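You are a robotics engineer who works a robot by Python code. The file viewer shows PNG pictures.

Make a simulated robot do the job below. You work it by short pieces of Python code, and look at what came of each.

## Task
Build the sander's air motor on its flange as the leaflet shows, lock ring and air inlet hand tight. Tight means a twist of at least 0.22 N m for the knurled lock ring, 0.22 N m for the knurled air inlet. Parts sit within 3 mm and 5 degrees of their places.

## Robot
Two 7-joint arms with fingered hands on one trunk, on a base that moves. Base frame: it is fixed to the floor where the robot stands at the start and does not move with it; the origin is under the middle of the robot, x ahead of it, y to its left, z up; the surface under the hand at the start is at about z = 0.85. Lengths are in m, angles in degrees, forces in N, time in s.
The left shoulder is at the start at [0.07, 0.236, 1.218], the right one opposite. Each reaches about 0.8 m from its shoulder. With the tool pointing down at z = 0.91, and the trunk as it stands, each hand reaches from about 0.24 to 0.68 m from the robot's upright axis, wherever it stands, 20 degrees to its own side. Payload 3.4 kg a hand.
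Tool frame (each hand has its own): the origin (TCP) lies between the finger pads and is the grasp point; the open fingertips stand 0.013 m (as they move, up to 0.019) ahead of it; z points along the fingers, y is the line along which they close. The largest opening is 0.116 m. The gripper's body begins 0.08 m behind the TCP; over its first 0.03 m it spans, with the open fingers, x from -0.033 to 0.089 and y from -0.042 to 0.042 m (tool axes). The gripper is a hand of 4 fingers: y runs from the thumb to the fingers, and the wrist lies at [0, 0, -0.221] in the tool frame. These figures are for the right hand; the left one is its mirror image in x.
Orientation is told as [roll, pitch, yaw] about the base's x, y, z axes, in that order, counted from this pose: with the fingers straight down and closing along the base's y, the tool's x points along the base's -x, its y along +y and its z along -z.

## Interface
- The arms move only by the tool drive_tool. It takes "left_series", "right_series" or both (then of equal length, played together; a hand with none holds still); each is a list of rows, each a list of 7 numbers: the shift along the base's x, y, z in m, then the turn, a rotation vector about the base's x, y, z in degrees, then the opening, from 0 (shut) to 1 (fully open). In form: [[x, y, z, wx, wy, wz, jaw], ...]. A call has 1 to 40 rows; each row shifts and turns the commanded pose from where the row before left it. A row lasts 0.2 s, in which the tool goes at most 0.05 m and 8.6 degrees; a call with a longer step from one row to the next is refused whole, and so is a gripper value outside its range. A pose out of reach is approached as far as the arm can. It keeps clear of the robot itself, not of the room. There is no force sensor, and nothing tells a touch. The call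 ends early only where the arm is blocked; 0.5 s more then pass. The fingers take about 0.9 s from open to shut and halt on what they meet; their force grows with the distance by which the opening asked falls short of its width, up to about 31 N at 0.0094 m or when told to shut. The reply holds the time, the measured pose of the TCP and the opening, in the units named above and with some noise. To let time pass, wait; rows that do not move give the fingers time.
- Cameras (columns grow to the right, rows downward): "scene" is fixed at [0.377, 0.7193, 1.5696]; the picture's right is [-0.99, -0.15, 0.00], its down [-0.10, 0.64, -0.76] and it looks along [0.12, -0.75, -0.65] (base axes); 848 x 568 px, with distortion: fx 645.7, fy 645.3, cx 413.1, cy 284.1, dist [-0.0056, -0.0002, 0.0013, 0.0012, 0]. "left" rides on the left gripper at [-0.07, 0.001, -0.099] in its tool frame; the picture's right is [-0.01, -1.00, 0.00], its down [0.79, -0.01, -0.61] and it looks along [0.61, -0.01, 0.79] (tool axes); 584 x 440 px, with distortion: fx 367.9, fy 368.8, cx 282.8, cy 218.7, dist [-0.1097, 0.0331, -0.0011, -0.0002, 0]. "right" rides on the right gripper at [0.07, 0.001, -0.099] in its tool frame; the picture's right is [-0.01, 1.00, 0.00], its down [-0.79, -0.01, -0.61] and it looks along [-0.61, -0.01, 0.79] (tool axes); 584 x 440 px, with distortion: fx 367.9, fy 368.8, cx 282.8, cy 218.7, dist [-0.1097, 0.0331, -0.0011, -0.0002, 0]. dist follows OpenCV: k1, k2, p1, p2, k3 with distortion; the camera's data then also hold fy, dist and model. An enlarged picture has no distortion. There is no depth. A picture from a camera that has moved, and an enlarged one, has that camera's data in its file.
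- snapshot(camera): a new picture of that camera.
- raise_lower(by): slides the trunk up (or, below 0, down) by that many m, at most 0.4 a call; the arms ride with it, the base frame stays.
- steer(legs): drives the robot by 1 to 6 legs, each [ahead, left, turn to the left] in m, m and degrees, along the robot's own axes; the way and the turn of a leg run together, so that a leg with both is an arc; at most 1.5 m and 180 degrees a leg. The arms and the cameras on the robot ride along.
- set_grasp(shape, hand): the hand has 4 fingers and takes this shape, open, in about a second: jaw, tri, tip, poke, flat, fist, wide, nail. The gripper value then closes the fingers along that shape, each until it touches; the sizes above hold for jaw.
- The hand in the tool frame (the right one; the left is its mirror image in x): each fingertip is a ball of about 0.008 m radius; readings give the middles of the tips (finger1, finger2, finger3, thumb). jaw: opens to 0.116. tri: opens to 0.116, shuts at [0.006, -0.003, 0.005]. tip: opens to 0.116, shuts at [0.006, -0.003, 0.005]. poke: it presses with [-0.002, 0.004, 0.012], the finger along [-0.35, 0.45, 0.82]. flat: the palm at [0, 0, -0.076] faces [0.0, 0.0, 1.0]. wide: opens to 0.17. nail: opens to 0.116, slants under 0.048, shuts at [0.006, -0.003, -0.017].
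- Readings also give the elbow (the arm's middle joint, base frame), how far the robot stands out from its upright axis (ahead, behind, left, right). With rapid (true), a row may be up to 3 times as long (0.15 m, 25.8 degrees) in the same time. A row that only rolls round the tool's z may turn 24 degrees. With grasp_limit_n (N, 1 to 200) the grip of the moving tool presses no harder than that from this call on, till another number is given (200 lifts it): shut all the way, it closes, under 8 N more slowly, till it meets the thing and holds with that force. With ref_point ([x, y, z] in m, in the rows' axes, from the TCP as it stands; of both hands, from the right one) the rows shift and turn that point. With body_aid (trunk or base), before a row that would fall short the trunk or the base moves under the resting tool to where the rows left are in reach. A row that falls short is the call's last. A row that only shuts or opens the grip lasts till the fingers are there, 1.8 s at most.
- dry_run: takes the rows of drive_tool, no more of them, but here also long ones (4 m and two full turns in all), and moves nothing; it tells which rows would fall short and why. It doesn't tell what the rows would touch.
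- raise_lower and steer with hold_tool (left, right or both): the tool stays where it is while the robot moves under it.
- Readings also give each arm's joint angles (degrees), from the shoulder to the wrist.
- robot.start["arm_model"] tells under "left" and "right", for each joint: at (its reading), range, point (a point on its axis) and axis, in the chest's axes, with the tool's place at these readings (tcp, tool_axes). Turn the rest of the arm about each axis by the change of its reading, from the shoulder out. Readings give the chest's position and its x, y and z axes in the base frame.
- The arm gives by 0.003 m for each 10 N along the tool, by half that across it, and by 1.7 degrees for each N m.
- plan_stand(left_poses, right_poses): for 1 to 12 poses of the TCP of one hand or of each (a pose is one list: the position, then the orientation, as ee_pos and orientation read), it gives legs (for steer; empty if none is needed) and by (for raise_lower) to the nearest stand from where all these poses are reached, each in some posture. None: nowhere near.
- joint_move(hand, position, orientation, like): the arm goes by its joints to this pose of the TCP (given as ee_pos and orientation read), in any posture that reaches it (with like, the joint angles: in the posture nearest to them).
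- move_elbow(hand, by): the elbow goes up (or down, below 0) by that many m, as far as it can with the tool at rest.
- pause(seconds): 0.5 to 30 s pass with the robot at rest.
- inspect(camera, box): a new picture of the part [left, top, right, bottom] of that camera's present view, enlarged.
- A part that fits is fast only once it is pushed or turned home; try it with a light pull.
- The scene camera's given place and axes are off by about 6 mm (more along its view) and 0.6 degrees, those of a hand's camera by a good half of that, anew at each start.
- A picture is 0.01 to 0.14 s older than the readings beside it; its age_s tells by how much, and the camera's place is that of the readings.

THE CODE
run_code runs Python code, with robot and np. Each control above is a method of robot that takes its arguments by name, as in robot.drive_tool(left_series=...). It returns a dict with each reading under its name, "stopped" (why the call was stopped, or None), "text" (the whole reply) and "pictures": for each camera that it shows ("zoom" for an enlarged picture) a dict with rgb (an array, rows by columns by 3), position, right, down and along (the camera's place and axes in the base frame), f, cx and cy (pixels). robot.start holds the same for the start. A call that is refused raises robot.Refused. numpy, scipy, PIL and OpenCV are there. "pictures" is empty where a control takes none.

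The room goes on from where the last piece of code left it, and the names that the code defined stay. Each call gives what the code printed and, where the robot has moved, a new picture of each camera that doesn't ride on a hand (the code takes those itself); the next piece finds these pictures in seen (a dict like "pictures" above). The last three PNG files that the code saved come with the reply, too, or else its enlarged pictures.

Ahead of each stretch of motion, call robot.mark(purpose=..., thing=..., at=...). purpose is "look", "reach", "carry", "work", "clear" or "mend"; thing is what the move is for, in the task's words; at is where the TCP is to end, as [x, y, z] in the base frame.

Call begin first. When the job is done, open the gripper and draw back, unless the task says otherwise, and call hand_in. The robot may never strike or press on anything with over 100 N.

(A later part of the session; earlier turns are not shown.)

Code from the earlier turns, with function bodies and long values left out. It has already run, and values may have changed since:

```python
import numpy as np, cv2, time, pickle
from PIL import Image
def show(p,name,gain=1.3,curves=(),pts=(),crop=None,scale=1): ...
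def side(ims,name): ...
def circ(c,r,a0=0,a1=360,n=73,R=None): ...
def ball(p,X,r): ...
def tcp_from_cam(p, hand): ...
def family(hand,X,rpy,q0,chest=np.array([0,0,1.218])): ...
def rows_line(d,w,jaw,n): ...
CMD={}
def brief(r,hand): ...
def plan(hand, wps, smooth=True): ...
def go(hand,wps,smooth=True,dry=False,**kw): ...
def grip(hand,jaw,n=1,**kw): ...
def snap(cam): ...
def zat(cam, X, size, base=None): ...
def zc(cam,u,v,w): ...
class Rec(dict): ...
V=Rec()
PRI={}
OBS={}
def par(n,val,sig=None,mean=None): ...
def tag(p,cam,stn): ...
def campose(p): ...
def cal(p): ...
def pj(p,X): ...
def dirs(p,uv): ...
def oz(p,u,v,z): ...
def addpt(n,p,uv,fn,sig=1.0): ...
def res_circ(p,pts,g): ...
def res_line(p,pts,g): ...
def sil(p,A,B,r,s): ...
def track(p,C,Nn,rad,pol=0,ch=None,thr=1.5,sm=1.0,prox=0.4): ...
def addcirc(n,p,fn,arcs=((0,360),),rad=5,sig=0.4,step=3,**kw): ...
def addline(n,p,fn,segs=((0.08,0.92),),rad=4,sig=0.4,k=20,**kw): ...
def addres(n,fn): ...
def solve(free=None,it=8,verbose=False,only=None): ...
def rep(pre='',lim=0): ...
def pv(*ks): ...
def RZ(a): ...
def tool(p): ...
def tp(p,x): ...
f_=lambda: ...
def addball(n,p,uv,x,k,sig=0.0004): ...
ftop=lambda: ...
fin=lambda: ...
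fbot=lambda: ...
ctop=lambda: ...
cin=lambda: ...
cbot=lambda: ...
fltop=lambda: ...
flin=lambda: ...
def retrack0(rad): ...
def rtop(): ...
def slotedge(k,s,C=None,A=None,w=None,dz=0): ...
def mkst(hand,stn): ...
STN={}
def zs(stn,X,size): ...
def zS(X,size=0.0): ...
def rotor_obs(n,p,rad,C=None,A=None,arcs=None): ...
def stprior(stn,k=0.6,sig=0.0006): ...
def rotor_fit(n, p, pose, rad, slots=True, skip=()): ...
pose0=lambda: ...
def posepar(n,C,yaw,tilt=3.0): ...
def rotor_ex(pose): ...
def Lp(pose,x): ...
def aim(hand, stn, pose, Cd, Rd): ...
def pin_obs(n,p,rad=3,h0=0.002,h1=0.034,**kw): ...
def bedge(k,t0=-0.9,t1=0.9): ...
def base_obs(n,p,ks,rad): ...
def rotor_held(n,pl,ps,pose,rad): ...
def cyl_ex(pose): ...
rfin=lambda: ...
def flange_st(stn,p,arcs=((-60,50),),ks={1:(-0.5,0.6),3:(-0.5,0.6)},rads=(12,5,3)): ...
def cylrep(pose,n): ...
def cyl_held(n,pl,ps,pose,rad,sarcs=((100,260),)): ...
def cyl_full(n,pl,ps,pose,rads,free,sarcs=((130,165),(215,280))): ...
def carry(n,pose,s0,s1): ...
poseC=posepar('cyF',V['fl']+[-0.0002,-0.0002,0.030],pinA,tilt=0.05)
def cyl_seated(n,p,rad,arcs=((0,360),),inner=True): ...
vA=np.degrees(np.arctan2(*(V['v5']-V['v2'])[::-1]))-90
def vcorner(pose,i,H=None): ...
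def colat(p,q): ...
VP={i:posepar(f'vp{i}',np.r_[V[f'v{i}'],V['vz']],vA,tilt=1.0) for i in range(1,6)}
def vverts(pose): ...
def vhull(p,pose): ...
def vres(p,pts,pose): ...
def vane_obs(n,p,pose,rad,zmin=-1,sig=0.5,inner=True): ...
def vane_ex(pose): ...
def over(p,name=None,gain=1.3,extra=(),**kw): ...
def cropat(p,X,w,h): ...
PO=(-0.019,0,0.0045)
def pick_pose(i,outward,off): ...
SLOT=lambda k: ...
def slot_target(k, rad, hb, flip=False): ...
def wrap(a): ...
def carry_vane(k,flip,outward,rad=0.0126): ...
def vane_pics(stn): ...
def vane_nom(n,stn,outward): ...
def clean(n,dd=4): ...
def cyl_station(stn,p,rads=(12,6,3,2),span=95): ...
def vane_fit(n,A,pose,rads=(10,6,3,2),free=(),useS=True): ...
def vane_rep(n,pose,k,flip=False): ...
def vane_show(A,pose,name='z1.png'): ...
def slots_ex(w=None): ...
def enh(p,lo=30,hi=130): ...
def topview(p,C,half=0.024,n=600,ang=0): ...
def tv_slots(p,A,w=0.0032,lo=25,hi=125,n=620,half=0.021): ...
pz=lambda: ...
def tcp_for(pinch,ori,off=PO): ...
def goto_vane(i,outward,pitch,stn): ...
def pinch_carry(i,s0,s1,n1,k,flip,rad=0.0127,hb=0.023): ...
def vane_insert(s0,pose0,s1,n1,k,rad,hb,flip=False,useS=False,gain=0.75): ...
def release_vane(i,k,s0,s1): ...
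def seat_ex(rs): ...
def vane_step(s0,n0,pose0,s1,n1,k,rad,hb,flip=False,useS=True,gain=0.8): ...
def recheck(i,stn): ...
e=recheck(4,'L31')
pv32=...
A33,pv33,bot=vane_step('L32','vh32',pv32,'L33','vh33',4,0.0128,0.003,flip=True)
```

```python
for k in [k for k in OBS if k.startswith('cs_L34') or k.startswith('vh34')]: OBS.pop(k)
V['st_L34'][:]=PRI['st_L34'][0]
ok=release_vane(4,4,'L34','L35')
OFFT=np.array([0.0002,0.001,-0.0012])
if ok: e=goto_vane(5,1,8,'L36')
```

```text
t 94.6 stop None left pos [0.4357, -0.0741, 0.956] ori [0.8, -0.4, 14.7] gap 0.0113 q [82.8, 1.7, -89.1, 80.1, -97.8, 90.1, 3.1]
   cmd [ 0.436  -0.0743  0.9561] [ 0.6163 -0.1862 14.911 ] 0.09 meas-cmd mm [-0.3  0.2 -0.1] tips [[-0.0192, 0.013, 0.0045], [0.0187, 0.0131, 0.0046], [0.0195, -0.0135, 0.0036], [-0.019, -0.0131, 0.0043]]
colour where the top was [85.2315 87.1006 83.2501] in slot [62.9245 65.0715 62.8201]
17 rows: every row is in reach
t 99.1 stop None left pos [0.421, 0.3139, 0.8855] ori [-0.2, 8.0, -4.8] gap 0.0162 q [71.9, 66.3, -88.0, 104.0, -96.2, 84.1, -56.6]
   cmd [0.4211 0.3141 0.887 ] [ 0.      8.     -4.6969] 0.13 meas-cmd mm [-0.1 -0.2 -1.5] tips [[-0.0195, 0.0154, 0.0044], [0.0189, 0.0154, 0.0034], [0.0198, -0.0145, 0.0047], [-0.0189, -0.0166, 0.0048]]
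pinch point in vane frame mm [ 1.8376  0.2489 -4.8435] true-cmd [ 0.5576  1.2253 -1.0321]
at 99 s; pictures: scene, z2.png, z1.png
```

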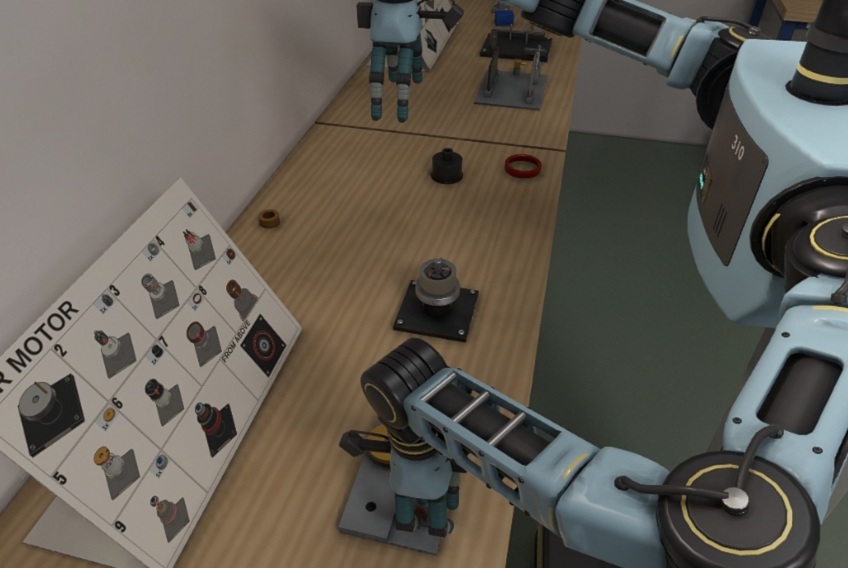

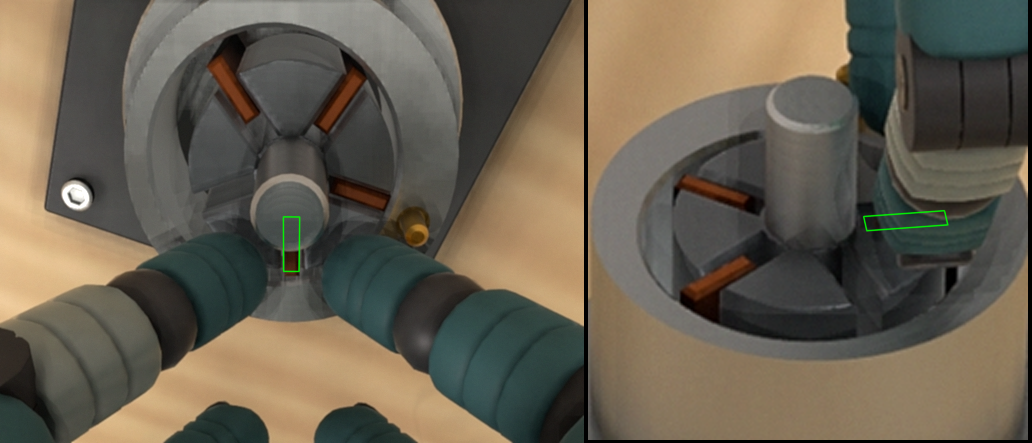

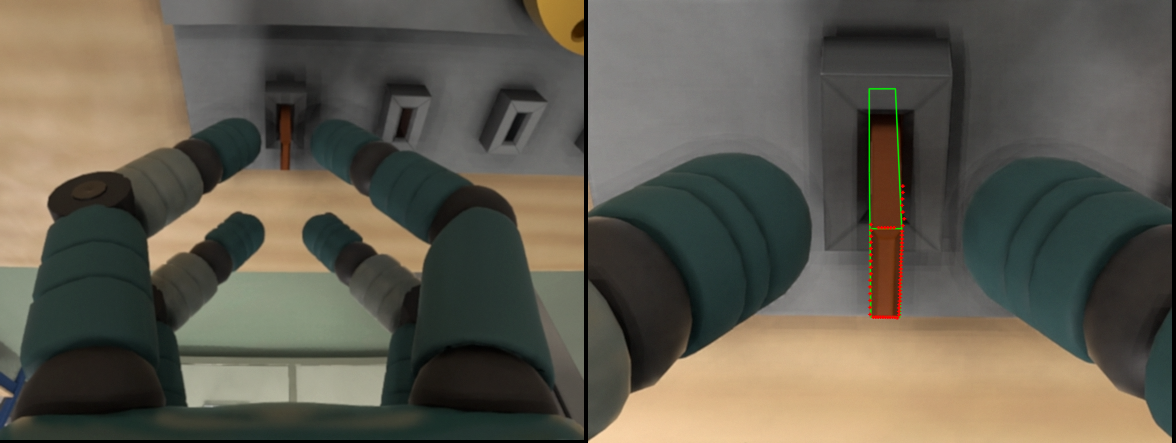

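```python
sv=zS(V['roF'][:3]); Image.fromarray(tv_slots(sv,SLOT(0),0.003,lo=10,hi=100,n=600,half=0.027)).save('z3.png')
OFFF=np.array([-0.0004,-0.0003,0.0003])
A37,pv37=pinch_carry(5,'L36','L37','vh37',3,False,rad=0.0127)
```

```text
t 100.6 stop None left pos [0.421, 0.3139, 0.8855] ori [-0.2, 8.0, -4.8] gap 0.0013 q [71.9, 66.3, -88.0, 104.0, -96.2, 84.1, -56.6]
   cmd [0.4211 0.3141 0.887 ] [ 0.      8.     -4.6969] 0.0 meas-cmd mm [-0.1 -0.2 -1.5] tips [[-0.0185, 0.0071, 0.004], [0.0182, 0.0054, 0.0046], [0.0194, -0.0061, 0.0034], [-0.0187, -0.0072, 0.004]]
22 rows: every row is in reach
t 106.1 stop None left pos [0.4688, -0.0684, 0.9917] ori [-0.1, 8.0, 122.8] gap 0.0012 q [86.1, 7.7, -86.6, 83.5, -96.9, 84.7, 108.5]
   cmd [ 0.4697 -0.0684  0.9933] [  0.      8.    122.747] 0.0 meas-cmd mm [-0.9 -0.  -1.6] tips [[-0.0185, 0.0071, 0.004], [0.0182, 0.0054, 0.0046], [0.0194, -0.0061, 0.0034], [-0.0187, -0.0072, 0.004]]
cs_L37_i:n63 -0.02/0.37; cs_L37_t:n40 -0.29/0.37; cs_L37_f:n13 +0.45/0.85
vh37L_h:n83 -0.03/0.16; vh37L_in:n6 -0.71/0.76; vh37S_h:n43 -0.07/0.13
slot frame (radial,side,up) mm: bottom [12.35  1.9  23.53] top [12.43  2.08 52.71] rot deg [-0.34  0.15 -1.03] sd [0.06 0.13 0.11] [0.14 0.1  0.17]
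tool-cmd [-0.7882 -2.1061 -0.6473] in tool [-17.2922  -0.0773  -1.9569] planned [-16.4916  -0.8239  -0.3278]
at 106 s; pictures: scene, z3.png, z1.png, z2.png
```

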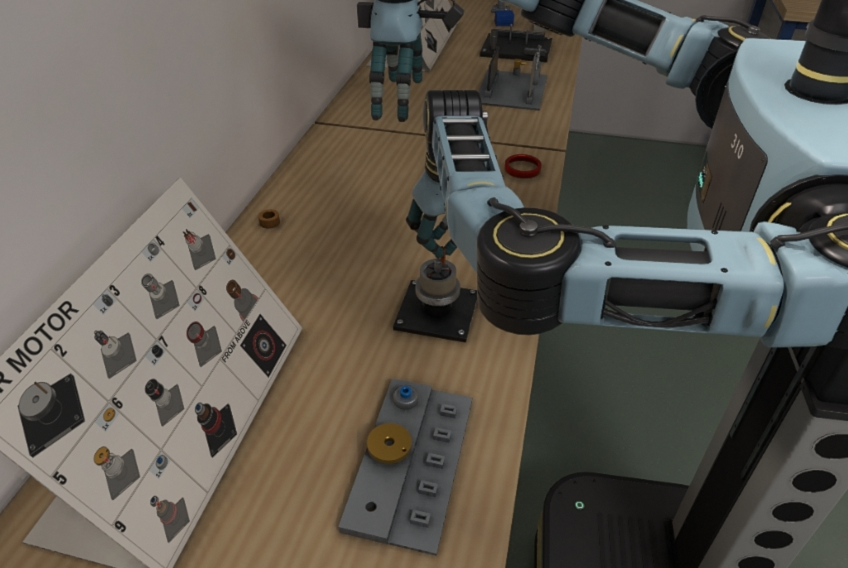

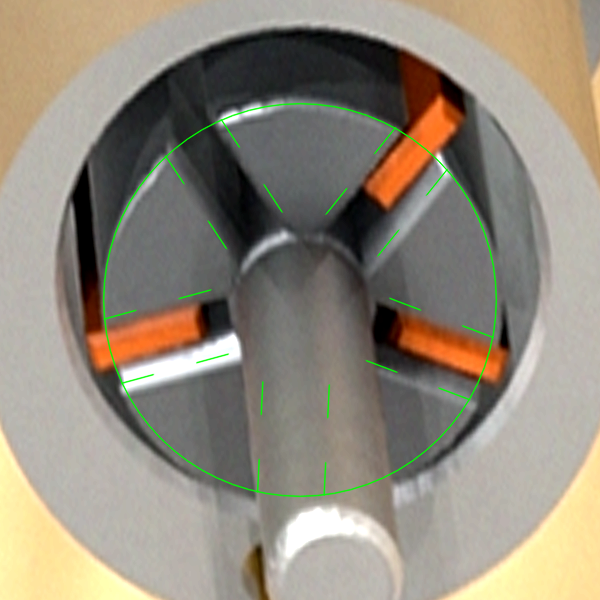

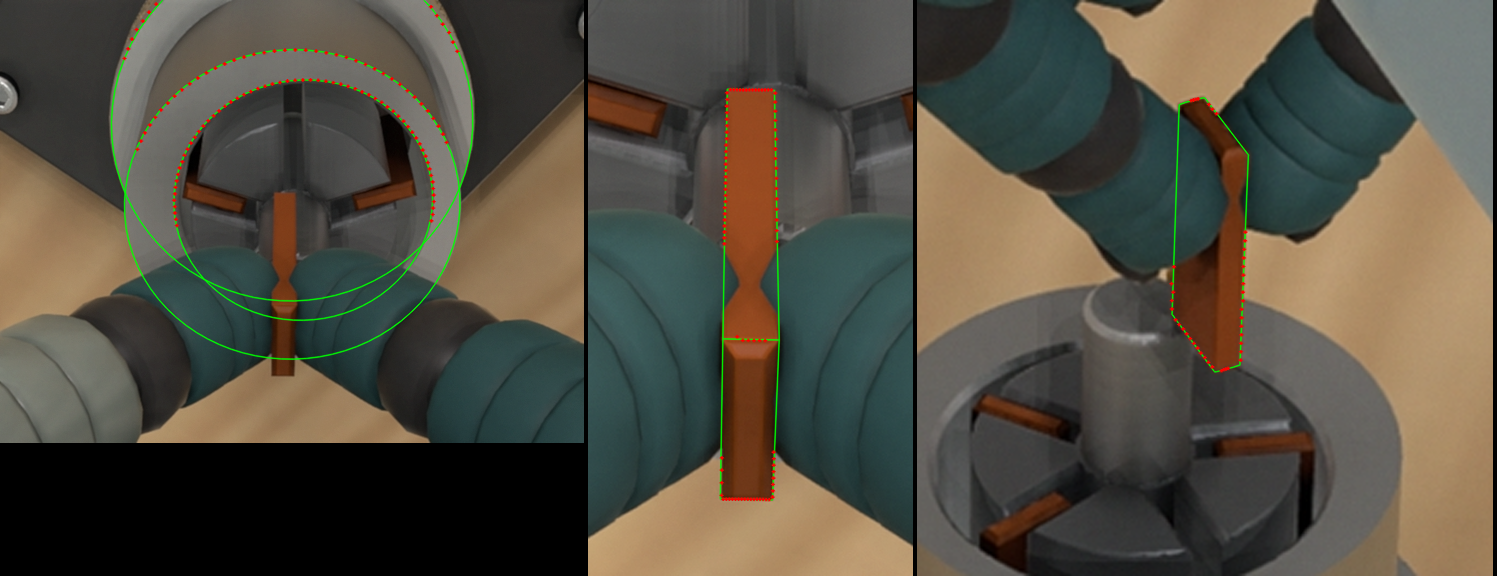

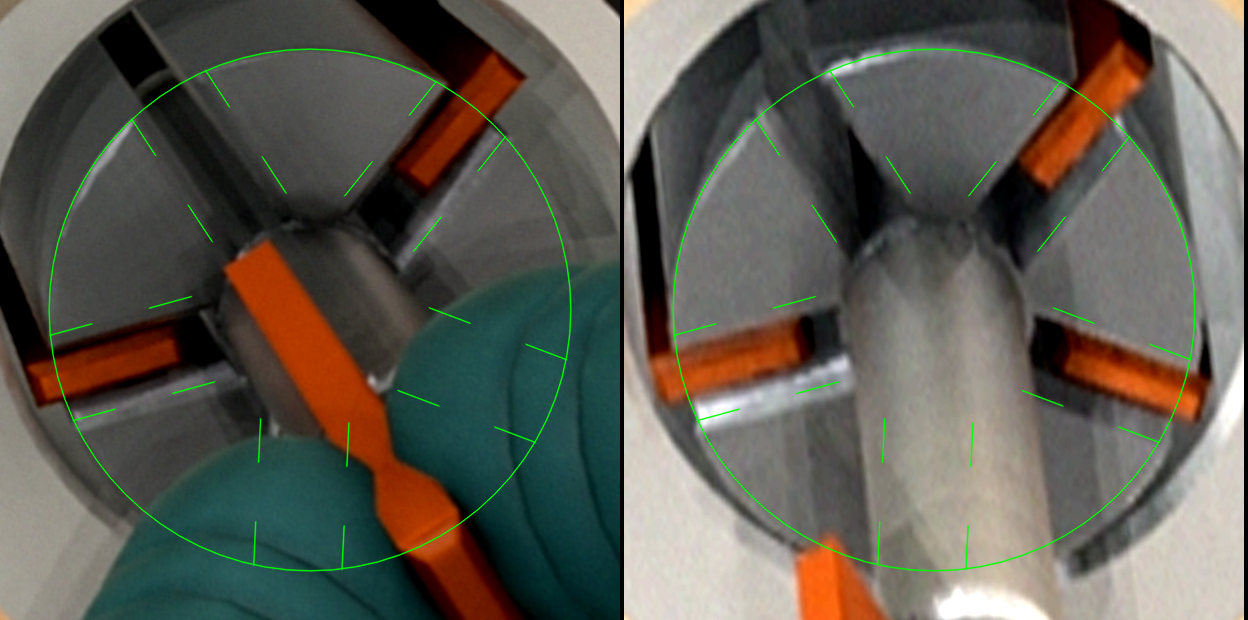

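```python
A38,pv38,bot=vane_step('L37','vh37',pv37,'L38','vh38',3,0.0125,0.003,gain=0.7)
```

```text
t 107.4 stop None left pos [0.4694, -0.0659, 0.9715] ori [0.6, 7.7, 123.7] gap 0.0012 q [84.3, 7.7, -87.9, 82.6, -97.9, 83.1, 108.5]
   cmd [ 0.4712 -0.0673  0.9728] [  0.3462   7.8535 123.821 ] 0.0 meas-cmd mm [-1.8  1.4 -1.3] tips [[-0.0185, 0.0071, 0.004], [0.0182, 0.0054, 0.0046], [0.0194, -0.0061, 0.0034], [-0.0187, -0.0072, 0.004]]
moved in hand mm [-0.4019  0.5231  1.0868]
cs_L38_i:n50 +0.23/0.39; cs_L38_t:n41 -0.33/0.37; cs_L38_f:n13 +0.26/0.91
vh38L_h:n83 -0.08/0.26; vh38L_in:n6 -1.75/1.75; vh38S_h:n41 +0.18/0.26
slot frame (radial,side,up) mm: bottom [13.59 -0.21  3.92] top [13.65 -0.31 33.1 ] rot deg [ 0.19  0.12 -0.27] sd [0.06 0.11 0.11] [0.13 0.11 0.18]
tool-cmd [-0.4977 -1.0577 -0.367 ]
at 107 s; pictures: scene, z1.png
```

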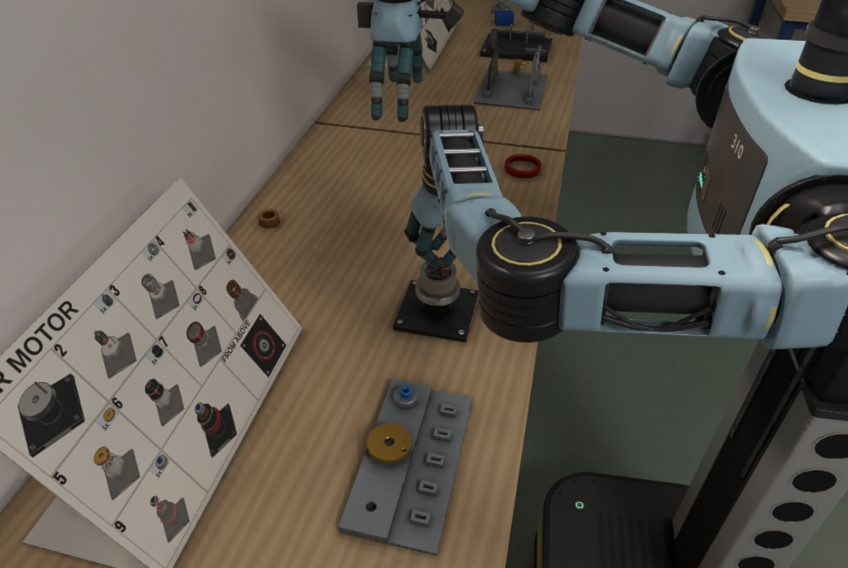

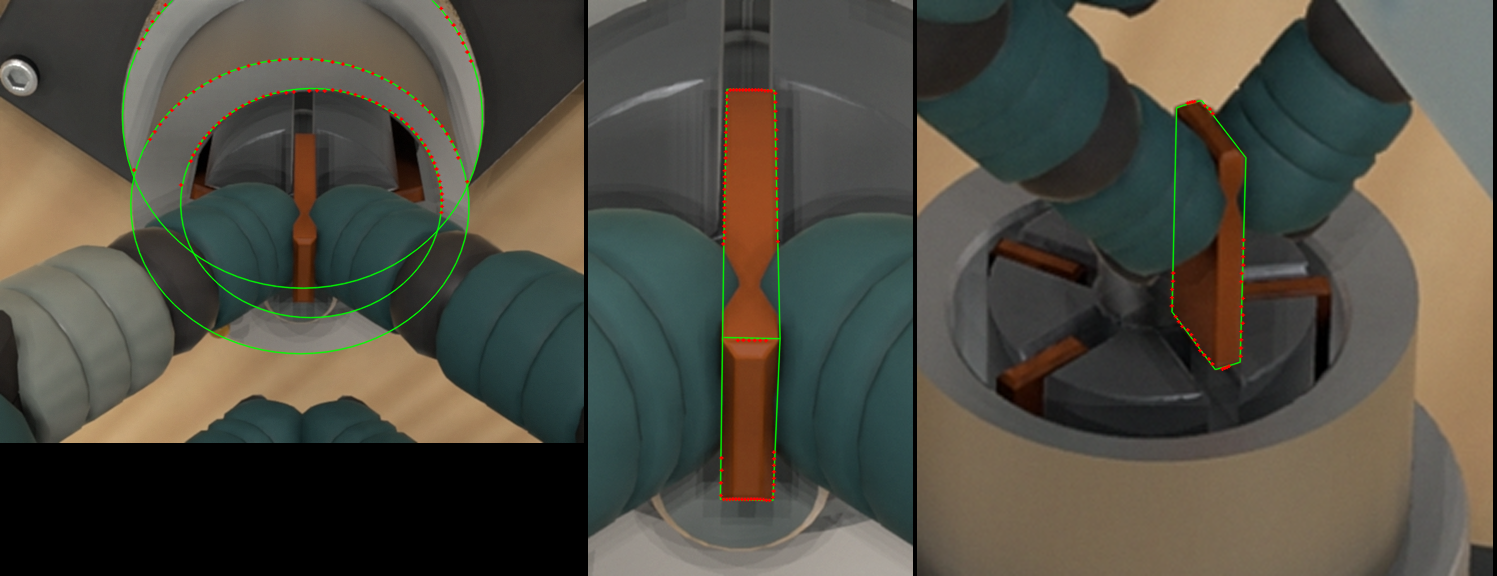

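```python
A39,pv39,bot,mv=vane_insert('L38',pv38,'L39','vh39',3,0.0130,-0.0095,gain=0.8)
```

```text
t 109.2 stop None left pos [0.4708, -0.0677, 0.9591] ori [0.1, 7.8, 124.3] gap 0.0012 q [83.2, 7.5, -89.0, 82.4, -99.3, 81.7, 109.2]
   cmd [ 0.4713 -0.0679  0.9593] [  0.1519   7.7368 124.0628] 0.0 meas-cmd mm [-0.5  0.2 -0.2] tips [[-0.0185, 0.0071, 0.004], [0.0182, 0.0054, 0.0046], [0.0194, -0.0061, 0.0034], [-0.0187, -0.0072, 0.004]]
moved in hand mm [ 0.3198 -0.3903 -0.618 ]
slot frame (radial,side,up) mm: bottom [ 12.15  -0.36 -12.34] top [12.07 -0.57 16.84] rot deg [ 0.42 -0.15  0.47] sd [0.18 0.24 0.38] [0.2  0.17 0.18]
tool-cmd [ 0.2336 -1.231  -2.5462]
at 109 s; pictures: scene, z1.png
```

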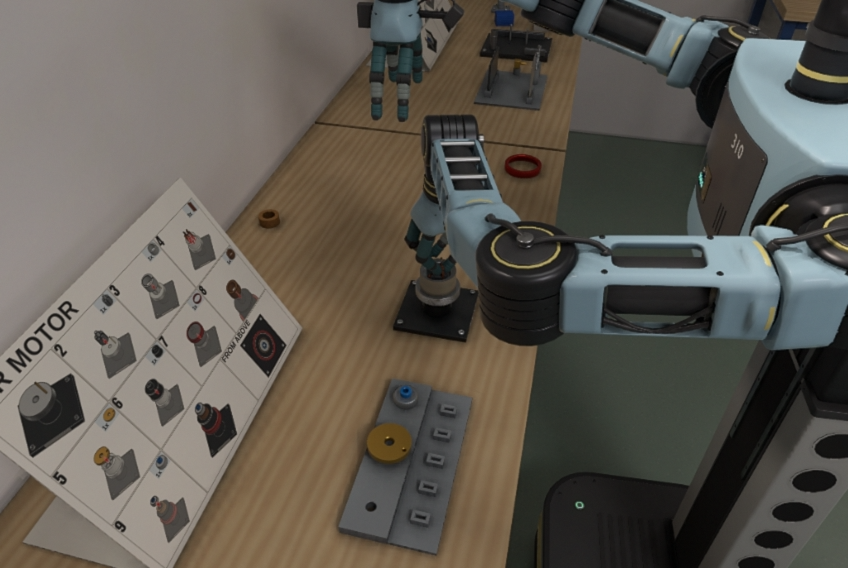

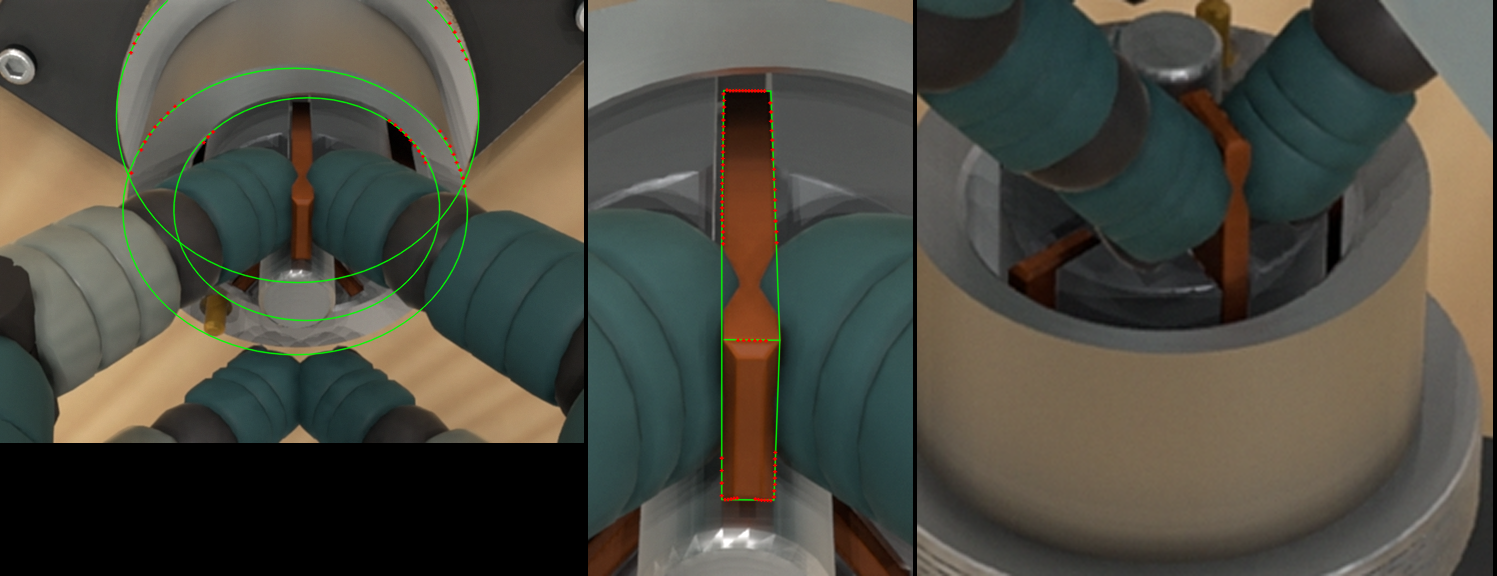

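```python
for k in [k for k in OBS if k.startswith('cs_L39') or k.startswith('vh39')]: OBS.pop(k)
V['st_L39'][:]=PRI['st_L39'][0]
ok=release_vane(5,3,'L39','L40')
```

```text
t 110.6 stop None left pos [0.4707, -0.0673, 0.959] ori [0.1, 7.8, 124.3] gap 0.0115 q [83.2, 7.6, -89.0, 82.5, -99.4, 81.7, 109.2]
   cmd [ 0.4713 -0.0679  0.9593] [  0.1519   7.7368 124.0628] 0.09 meas-cmd mm [-0.6  0.6 -0.3] tips [[-0.0189, 0.013, 0.0041], [0.0189, 0.013, 0.0042], [0.0187, -0.0125, 0.0038], [-0.0195, -0.0134, 0.0036]]
colour where the top was [74.4355 66.8039 61.7931] in slot [63.1334 32.2459 13.5261]
at 111 s; pictures: scene, z2.png
```

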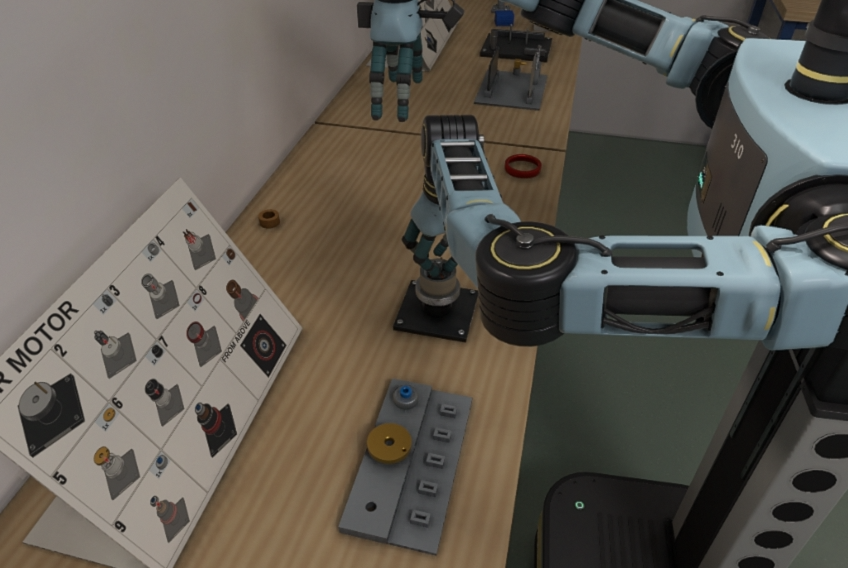

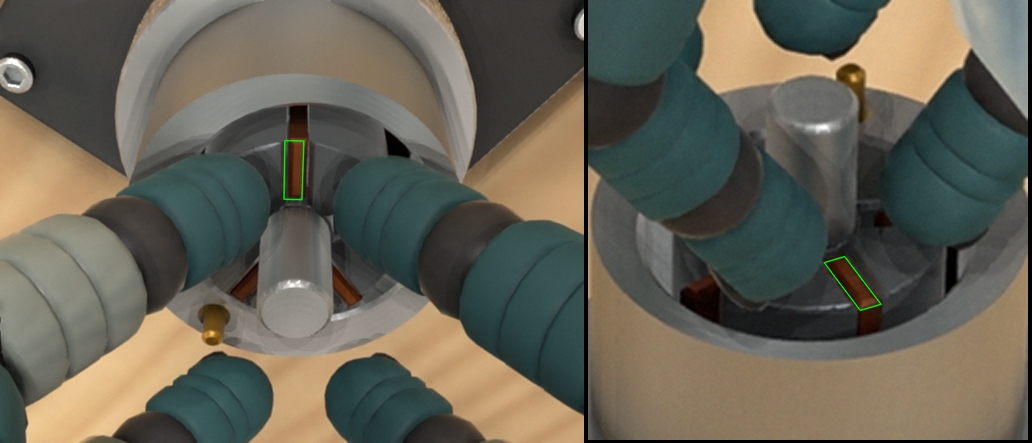

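```python
ax=V['roF'][:3]+[0,0,0.0155]; OFFF=np.array([-0.0004,-0.0002,0.0])
y0=CMD['left'][1][2]; g=tcp_for(ax,y0)-OFFF
robot.mark(purpose='mend',thing='vane 2, by turning the rotor',at=list(g))
p0=CMD['left'][0].copy()
r=go('left',[(p0+[0,0,0.003],None,0.17,0.002),(g,[0,0,y0],0.17,0.005,3.0)])
b=mkst('left','L41'); stprior('L41',0.7,0.001); A41=vane_pics('L41')
cyl_station('L41',A41['cy'],rads=(8,4,2),span=60)
print('pinch-axis',(tp(b,PO)-ax)*1e3)
side([over(A41['cy'],gain=1.3,extra=[circ(V['roF'][:3]+[0,0,0.0205],0.005)]),show(A41['v'],None,1.3),over(A41['S'],gain=1.6,crop=cropat(A41['S'],ax,240,240),scale=1.8)],'z1.png')
```

```text
t 112.5 stop None left pos [0.4784, -0.0798, 0.9596] ori [0.0, 0.1, 124.0] gap 0.0214 q [84.4, -2.8, -89.6, 66.5, -95.5, 88.3, 103.5]
   cmd [ 0.4791 -0.0806  0.9595] [  0.       0.     124.0628] 0.17 meas-cmd mm [-0.7  0.8  0.1] tips [[-0.0194, 0.0174, 0.0049], [0.0192, 0.0178, 0.0039], [0.0192, -0.018, 0.0039], [-0.0192, -0.0177, 0.0039]]
pinch-axis [0.5466 0.5235 1.9108]
at 113 s; pictures: scene, z1.png
```

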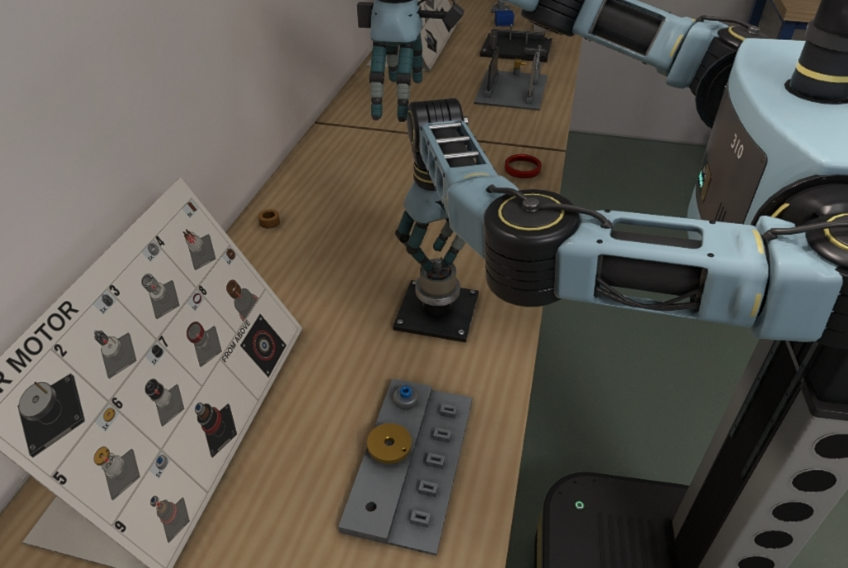

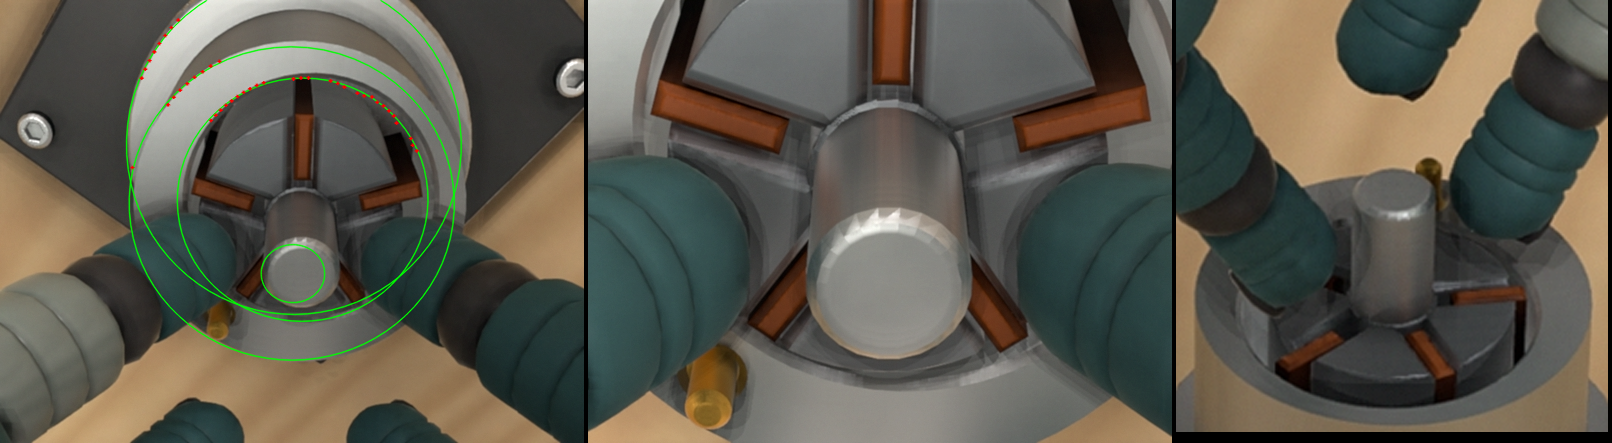

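```python
for k in [k for k in OBS if k.startswith('cs_L41')]: OBS.pop(k)
V['st_L41'][:]=PRI['st_L41'][0]
r=grip('left',0.0,grasp_limit_n=7)
robot.mark(purpose='mend',thing='vane 2, by turning the rotor',at=list(tcp_for(ax,y0-144)-OFFF))
w=[(tcp_for(ax,y)-OFFF,y,0,0.01,7.0) for y in np.linspace(y0,y0-144,25)[1:]]
t=go('left',w,dry=True)
r=go('left',w)
b=mkst('left','L42'); stprior('L42',0.7,0.001); A42=vane_pics('L42')
side([show(A42['cy'],None,1.4),show(A42['v'],None,1.3),over(A42['S'],gain=1.6,crop=cropat(A42['S'],ax,240,240),scale=1.8)],'z1.png')
```

```text
t 113.8 stop None left pos [0.4783, -0.0799, 0.9597] ori [0.0, 0.1, 124.0] gap 0.0075 q [84.4, -2.8, -89.6, 66.5, -95.5, 88.3, 103.5]
   cmd [ 0.4791 -0.0806  0.9595] [  0.       0.     124.0628] 0.0 meas-cmd mm [-0.8  0.7  0.2] tips [[-0.0193, 0.0123, 0.0053], [0.0182, 0.0064, 0.0052], [0.0189, -0.0069, 0.0048], [-0.0189, -0.0135, 0.0042]]
23 rows: every row is in reach
t 118.9 stop None left pos [0.4493, -0.0571, 0.9594] ori [0.2, 0.2, -20.1] gap 0.0067 q [86.5, 4.5, -92.6, 80.3, -93.2, 86.7, -34.2]
   cmd [ 0.4506 -0.0584  0.9595] [  0.       0.     -19.9372] 0.0 meas-cmd mm [-1.3  1.3 -0.1] tips [[-0.0189, 0.0099, 0.0038], [0.0193, 0.0054, 0.0046], [0.0183, -0.006, 0.0038], [-0.0193, -0.0107, 0.0038]]
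at 119 s; pictures: scene, z1.png
```

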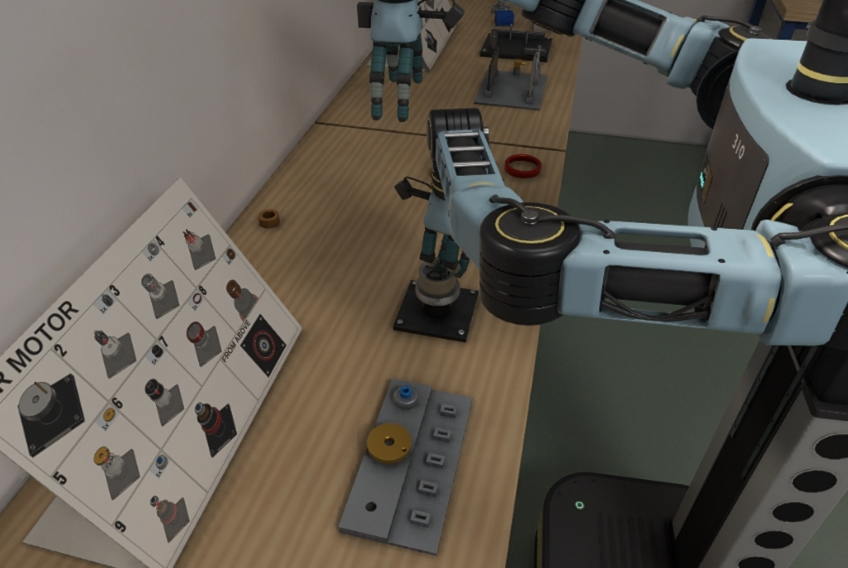

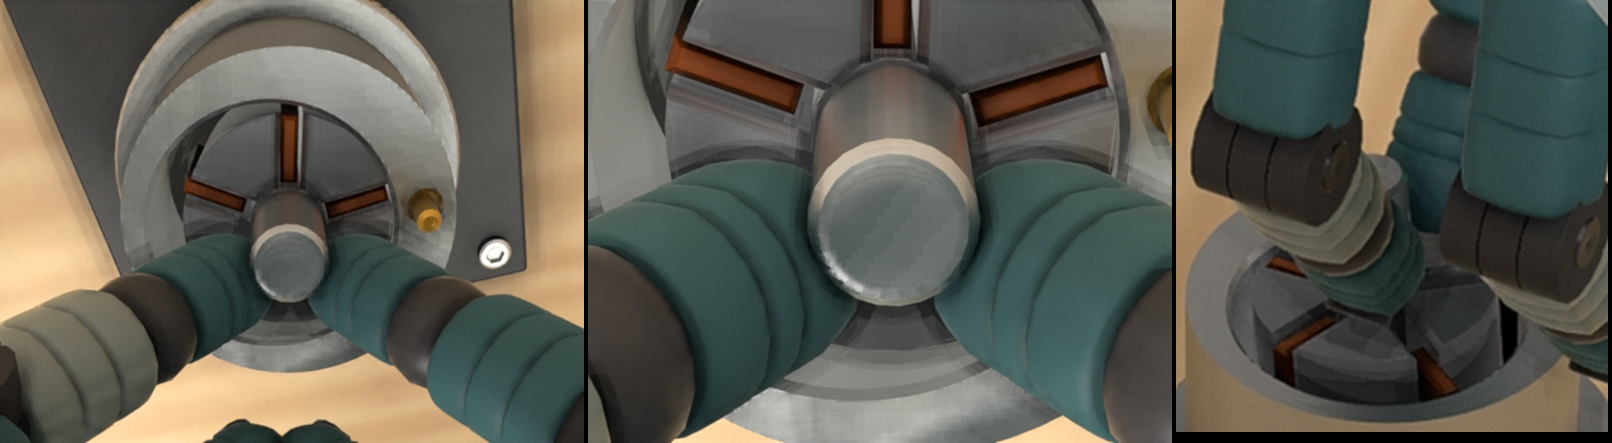

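```python
p0=CMD['left'][0].copy()
robot.mark(purpose='clear',thing='rotor',at=list(p0+[0,0,0.03]))
r=go('left',[(p0,None,0.2,0.01),(p0+[0,0,0.001],None,0.2,0.002),(p0+[0.003,0.003,0.032],None,0.5,0.018)])
r=robot.set_grasp(shape='jaw',hand='left'); CMD['left'][2]=1.0; brief(r,'left')
b=mkst('left','L43'); stprior('L43',0.7,0.001); A43={'cy':zs('L43',V['fl']+[0,0,0.026],0.10),'S':zS(V['fl']+[0,0,0.03])}
F=lambda x,r:(lambda:(Lp(poseC,x),r,poseC()[1]))
for rad in(16,8,4,2):
    addcirc('cs_L43_t',A43['cy'],F([0,0,0],0.029),rad=rad,arcs=((170,350),),pol=-1,prox=0.1); addcirc('cs_L43_i',A43['cy'],F([-0.003,0,0],0.0222),rad=rad,pol=1,prox=0.1,arcs=((-20,200),) if rad>4 else((0,360),)); solve(free=['st_L43'])
rep('cs_L43'); print((tool(b)[0]-STN['L43']['cmd'][0])*1e3)
side([over(A43['cy'],gain=1.3),tv_slots(A43['cy'],SLOT(0),0.003,lo=10,hi=150,half=0.027),tv_slots(A43['S'],SLOT(0),0.003,lo=10,hi=100,half=0.027)],'z1.png')
```

```text
t 120.5 stop None left pos [0.454, -0.0557, 0.9909] ori [0.1, 0.1, -20.0] gap 0.0573 q [89.3, 5.0, -90.1, 80.5, -90.8, 89.8, -34.5]
   cmd [ 0.4536 -0.0554  0.9915] [  0.       0.     -19.9372] 0.5 meas-cmd mm [ 0.4 -0.3 -0.6] tips [[-0.0191, 0.0361, 0.0052], [0.019, 0.0359, 0.0059], [0.0191, -0.0358, 0.0038], [-0.0186, -0.0367, 0.0045]]
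t 121.4 stop None left pos [0.4539, -0.0556, 0.9908] ori [0.1, 0.1, -20.0] gap 0.1146 q [89.3, 5.0, -90.1, 80.4, -90.8, 89.8, -34.5]
   cmd [ 0.4536 -0.0554  0.9915] [  0.       0.     -19.9372] 1.0 meas-cmd mm [ 0.3 -0.2 -0.7] tips [[-0.0191, 0.0658, 0.0051], [0.0192, 0.0646, 0.0047], [0.0193, -0.0654, 0.0045], [-0.0188, -0.0647, 0.0045]]
cs_L43_t:n60 +0.16/0.22; cs_L43_i:n111 -0.10/0.19
[-2.1629 -0.1216 -0.3801]
at 121 s; pictures: scene, z1.png
```

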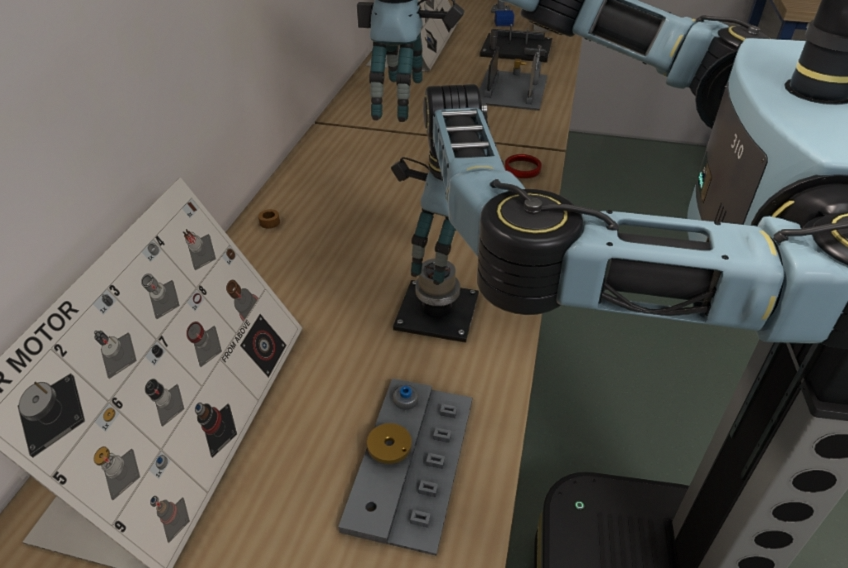

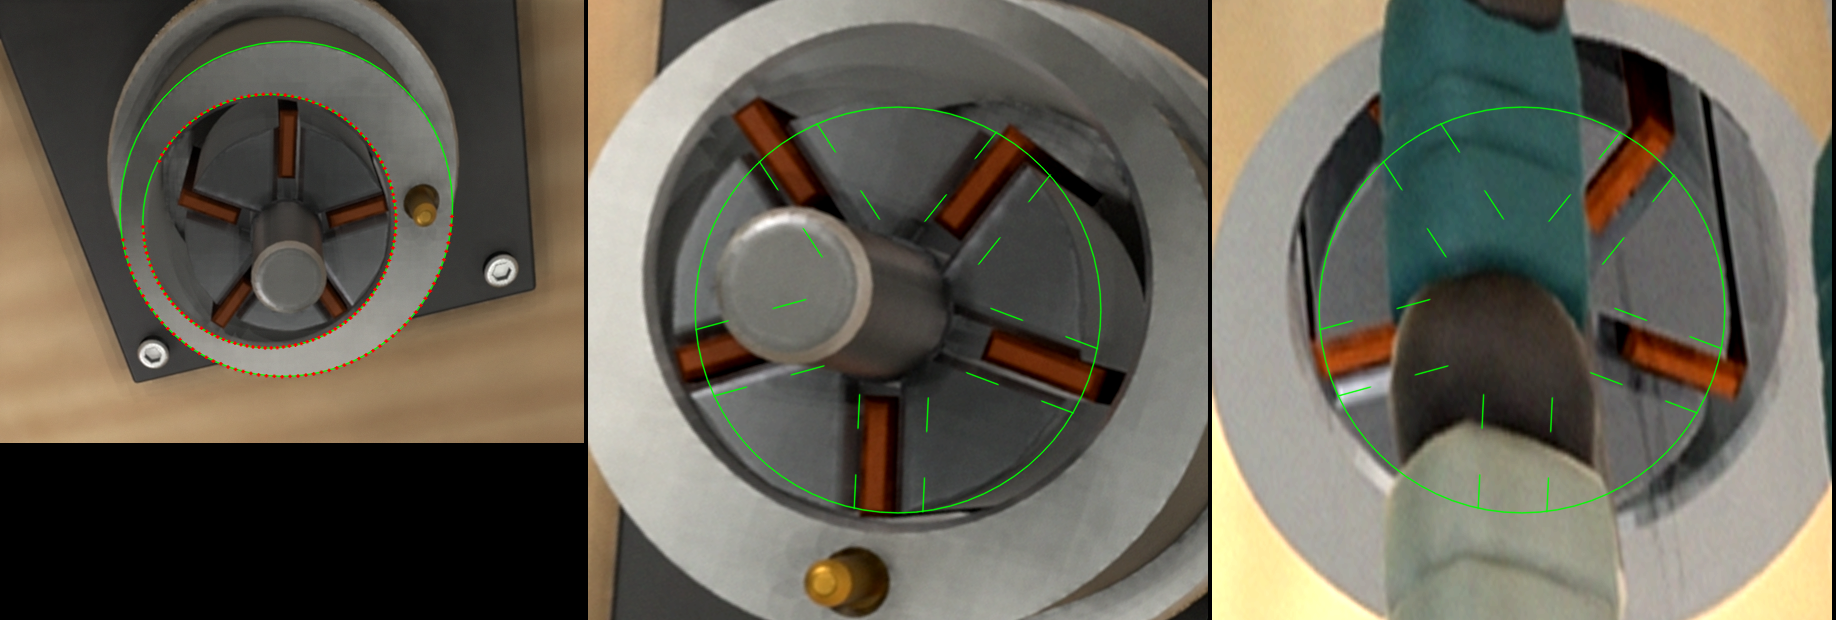

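```python
for k in [k for k in OBS if k.startswith('cs_L43')]: OBS.pop(k)
V['st_L43'][:]=PRI['st_L43'][0]
A43['fl']=zs('L43',V['fl']+[0.0,0,-0.01],0.16); A43['ro']=zs('L43',V['fl']+[0,0,0.033],0.06)
for rad in(10,5,3,2):
    base_obs('bs_L43_',A43['fl'],{1:(-0.6,0.9),3:(-0.9,0.2)},rad); addline('bs_L43_2a',A43['fl'],lambda:bedge(2,-0.95,-0.65),rad=rad,thr=3); addline('bs_L43_2b',A43['fl'],lambda:bedge(2,0.4,0.95),rad=rad,thr=3)
    addcirc('fl_top_L43',A43['cy'],fltop,rad=min(rad,6),arcs=((-85,45),),pol=1,ch=(1,0,-1.2)); solve(free=['st_L43'])
rep('bs_L43'); rep('fl_top_L43'); print('tool-cmd',(tool(b)[0]-STN['L43']['cmd'][0])*1e3)
poseC2=posepar('cyG',V['cyF'][:3],np.degrees(V['cyF'][5]),tilt=1.0); F=lambda x,r:(lambda:(Lp(poseC2,x),r,poseC2()[1]))
V['cyG'][0]+=0.0012; V['cyG'][5]-=0.05
for rad in(8,4,2):
    addcirc('cG_t',A43['cy'],F([0,0,0],0.029),rad=rad,arcs=((170,350),),pol=-1,prox=0.1); addcirc('cG_i',A43['cy'],F([-0.003,0,0],0.0222),rad=rad,pol=1,prox=0.1,arcs=((-20,200),) if rad>4 else((0,360),))
    addcirc('cG_h',A43['cy'],F([0.0238,0,0],0.00307),rad=min(rad,4),step=10,arcs=((-10,170),),pol=1)
    if rad<8: addcirc('cG_S',A43['S'],F([0,0,0],0.029),arcs=((290,330),(25,100),(130,150),(200,260)),rad=4,pol=1,ch=(1,0,-1.2))
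    solve(free=['cyG'])
rep('cG'); print('cyl-flange',(V['cyG'][:3]-V['fl'])*1e3,np.degrees(V['cyG'][3:]),'before',(V['cyF'][:3]-V['fl'])*1e3,np.degrees(V['cyF'][5]))
side([over(A43['fl'],gain=1.3),tv_slots(A43['ro'],SLOT(0),0.003,lo=10,hi=150,half=0.025,n=750),over(A43['S'],gain=1.6,crop=cropat(A43['S'],V['fl']+[0,0,0.015],320,320),scale=1.8)],'z1.png')
```

```text
bs_L43:n20 -0.07/0.10; bs_L43_1:n20 +0.00/0.08; bs_L43_3:n20 +0.37/0.37; bs_L43_2a:n20 -0.06/0.06; bs_L43_2b:n20 -0.02/0.02
fl_top_L43:n28 -0.26/0.27
tool-cmd [-0.1761 -0.7295  0.0955]
cG_t:n60 -0.01/0.17; cG_i:n111 +0.14/0.15; cG_h:n18 -0.01/0.03; cG_S:n52 +0.23/0.26
cyl-flange [ 1.4676 -0.7136 30.0627] [  0.1257   0.3008 -98.1891] before [-0.2539 -0.2352 30.0148] -95.16615476062162
at 121 s; pictures: z1.png
```

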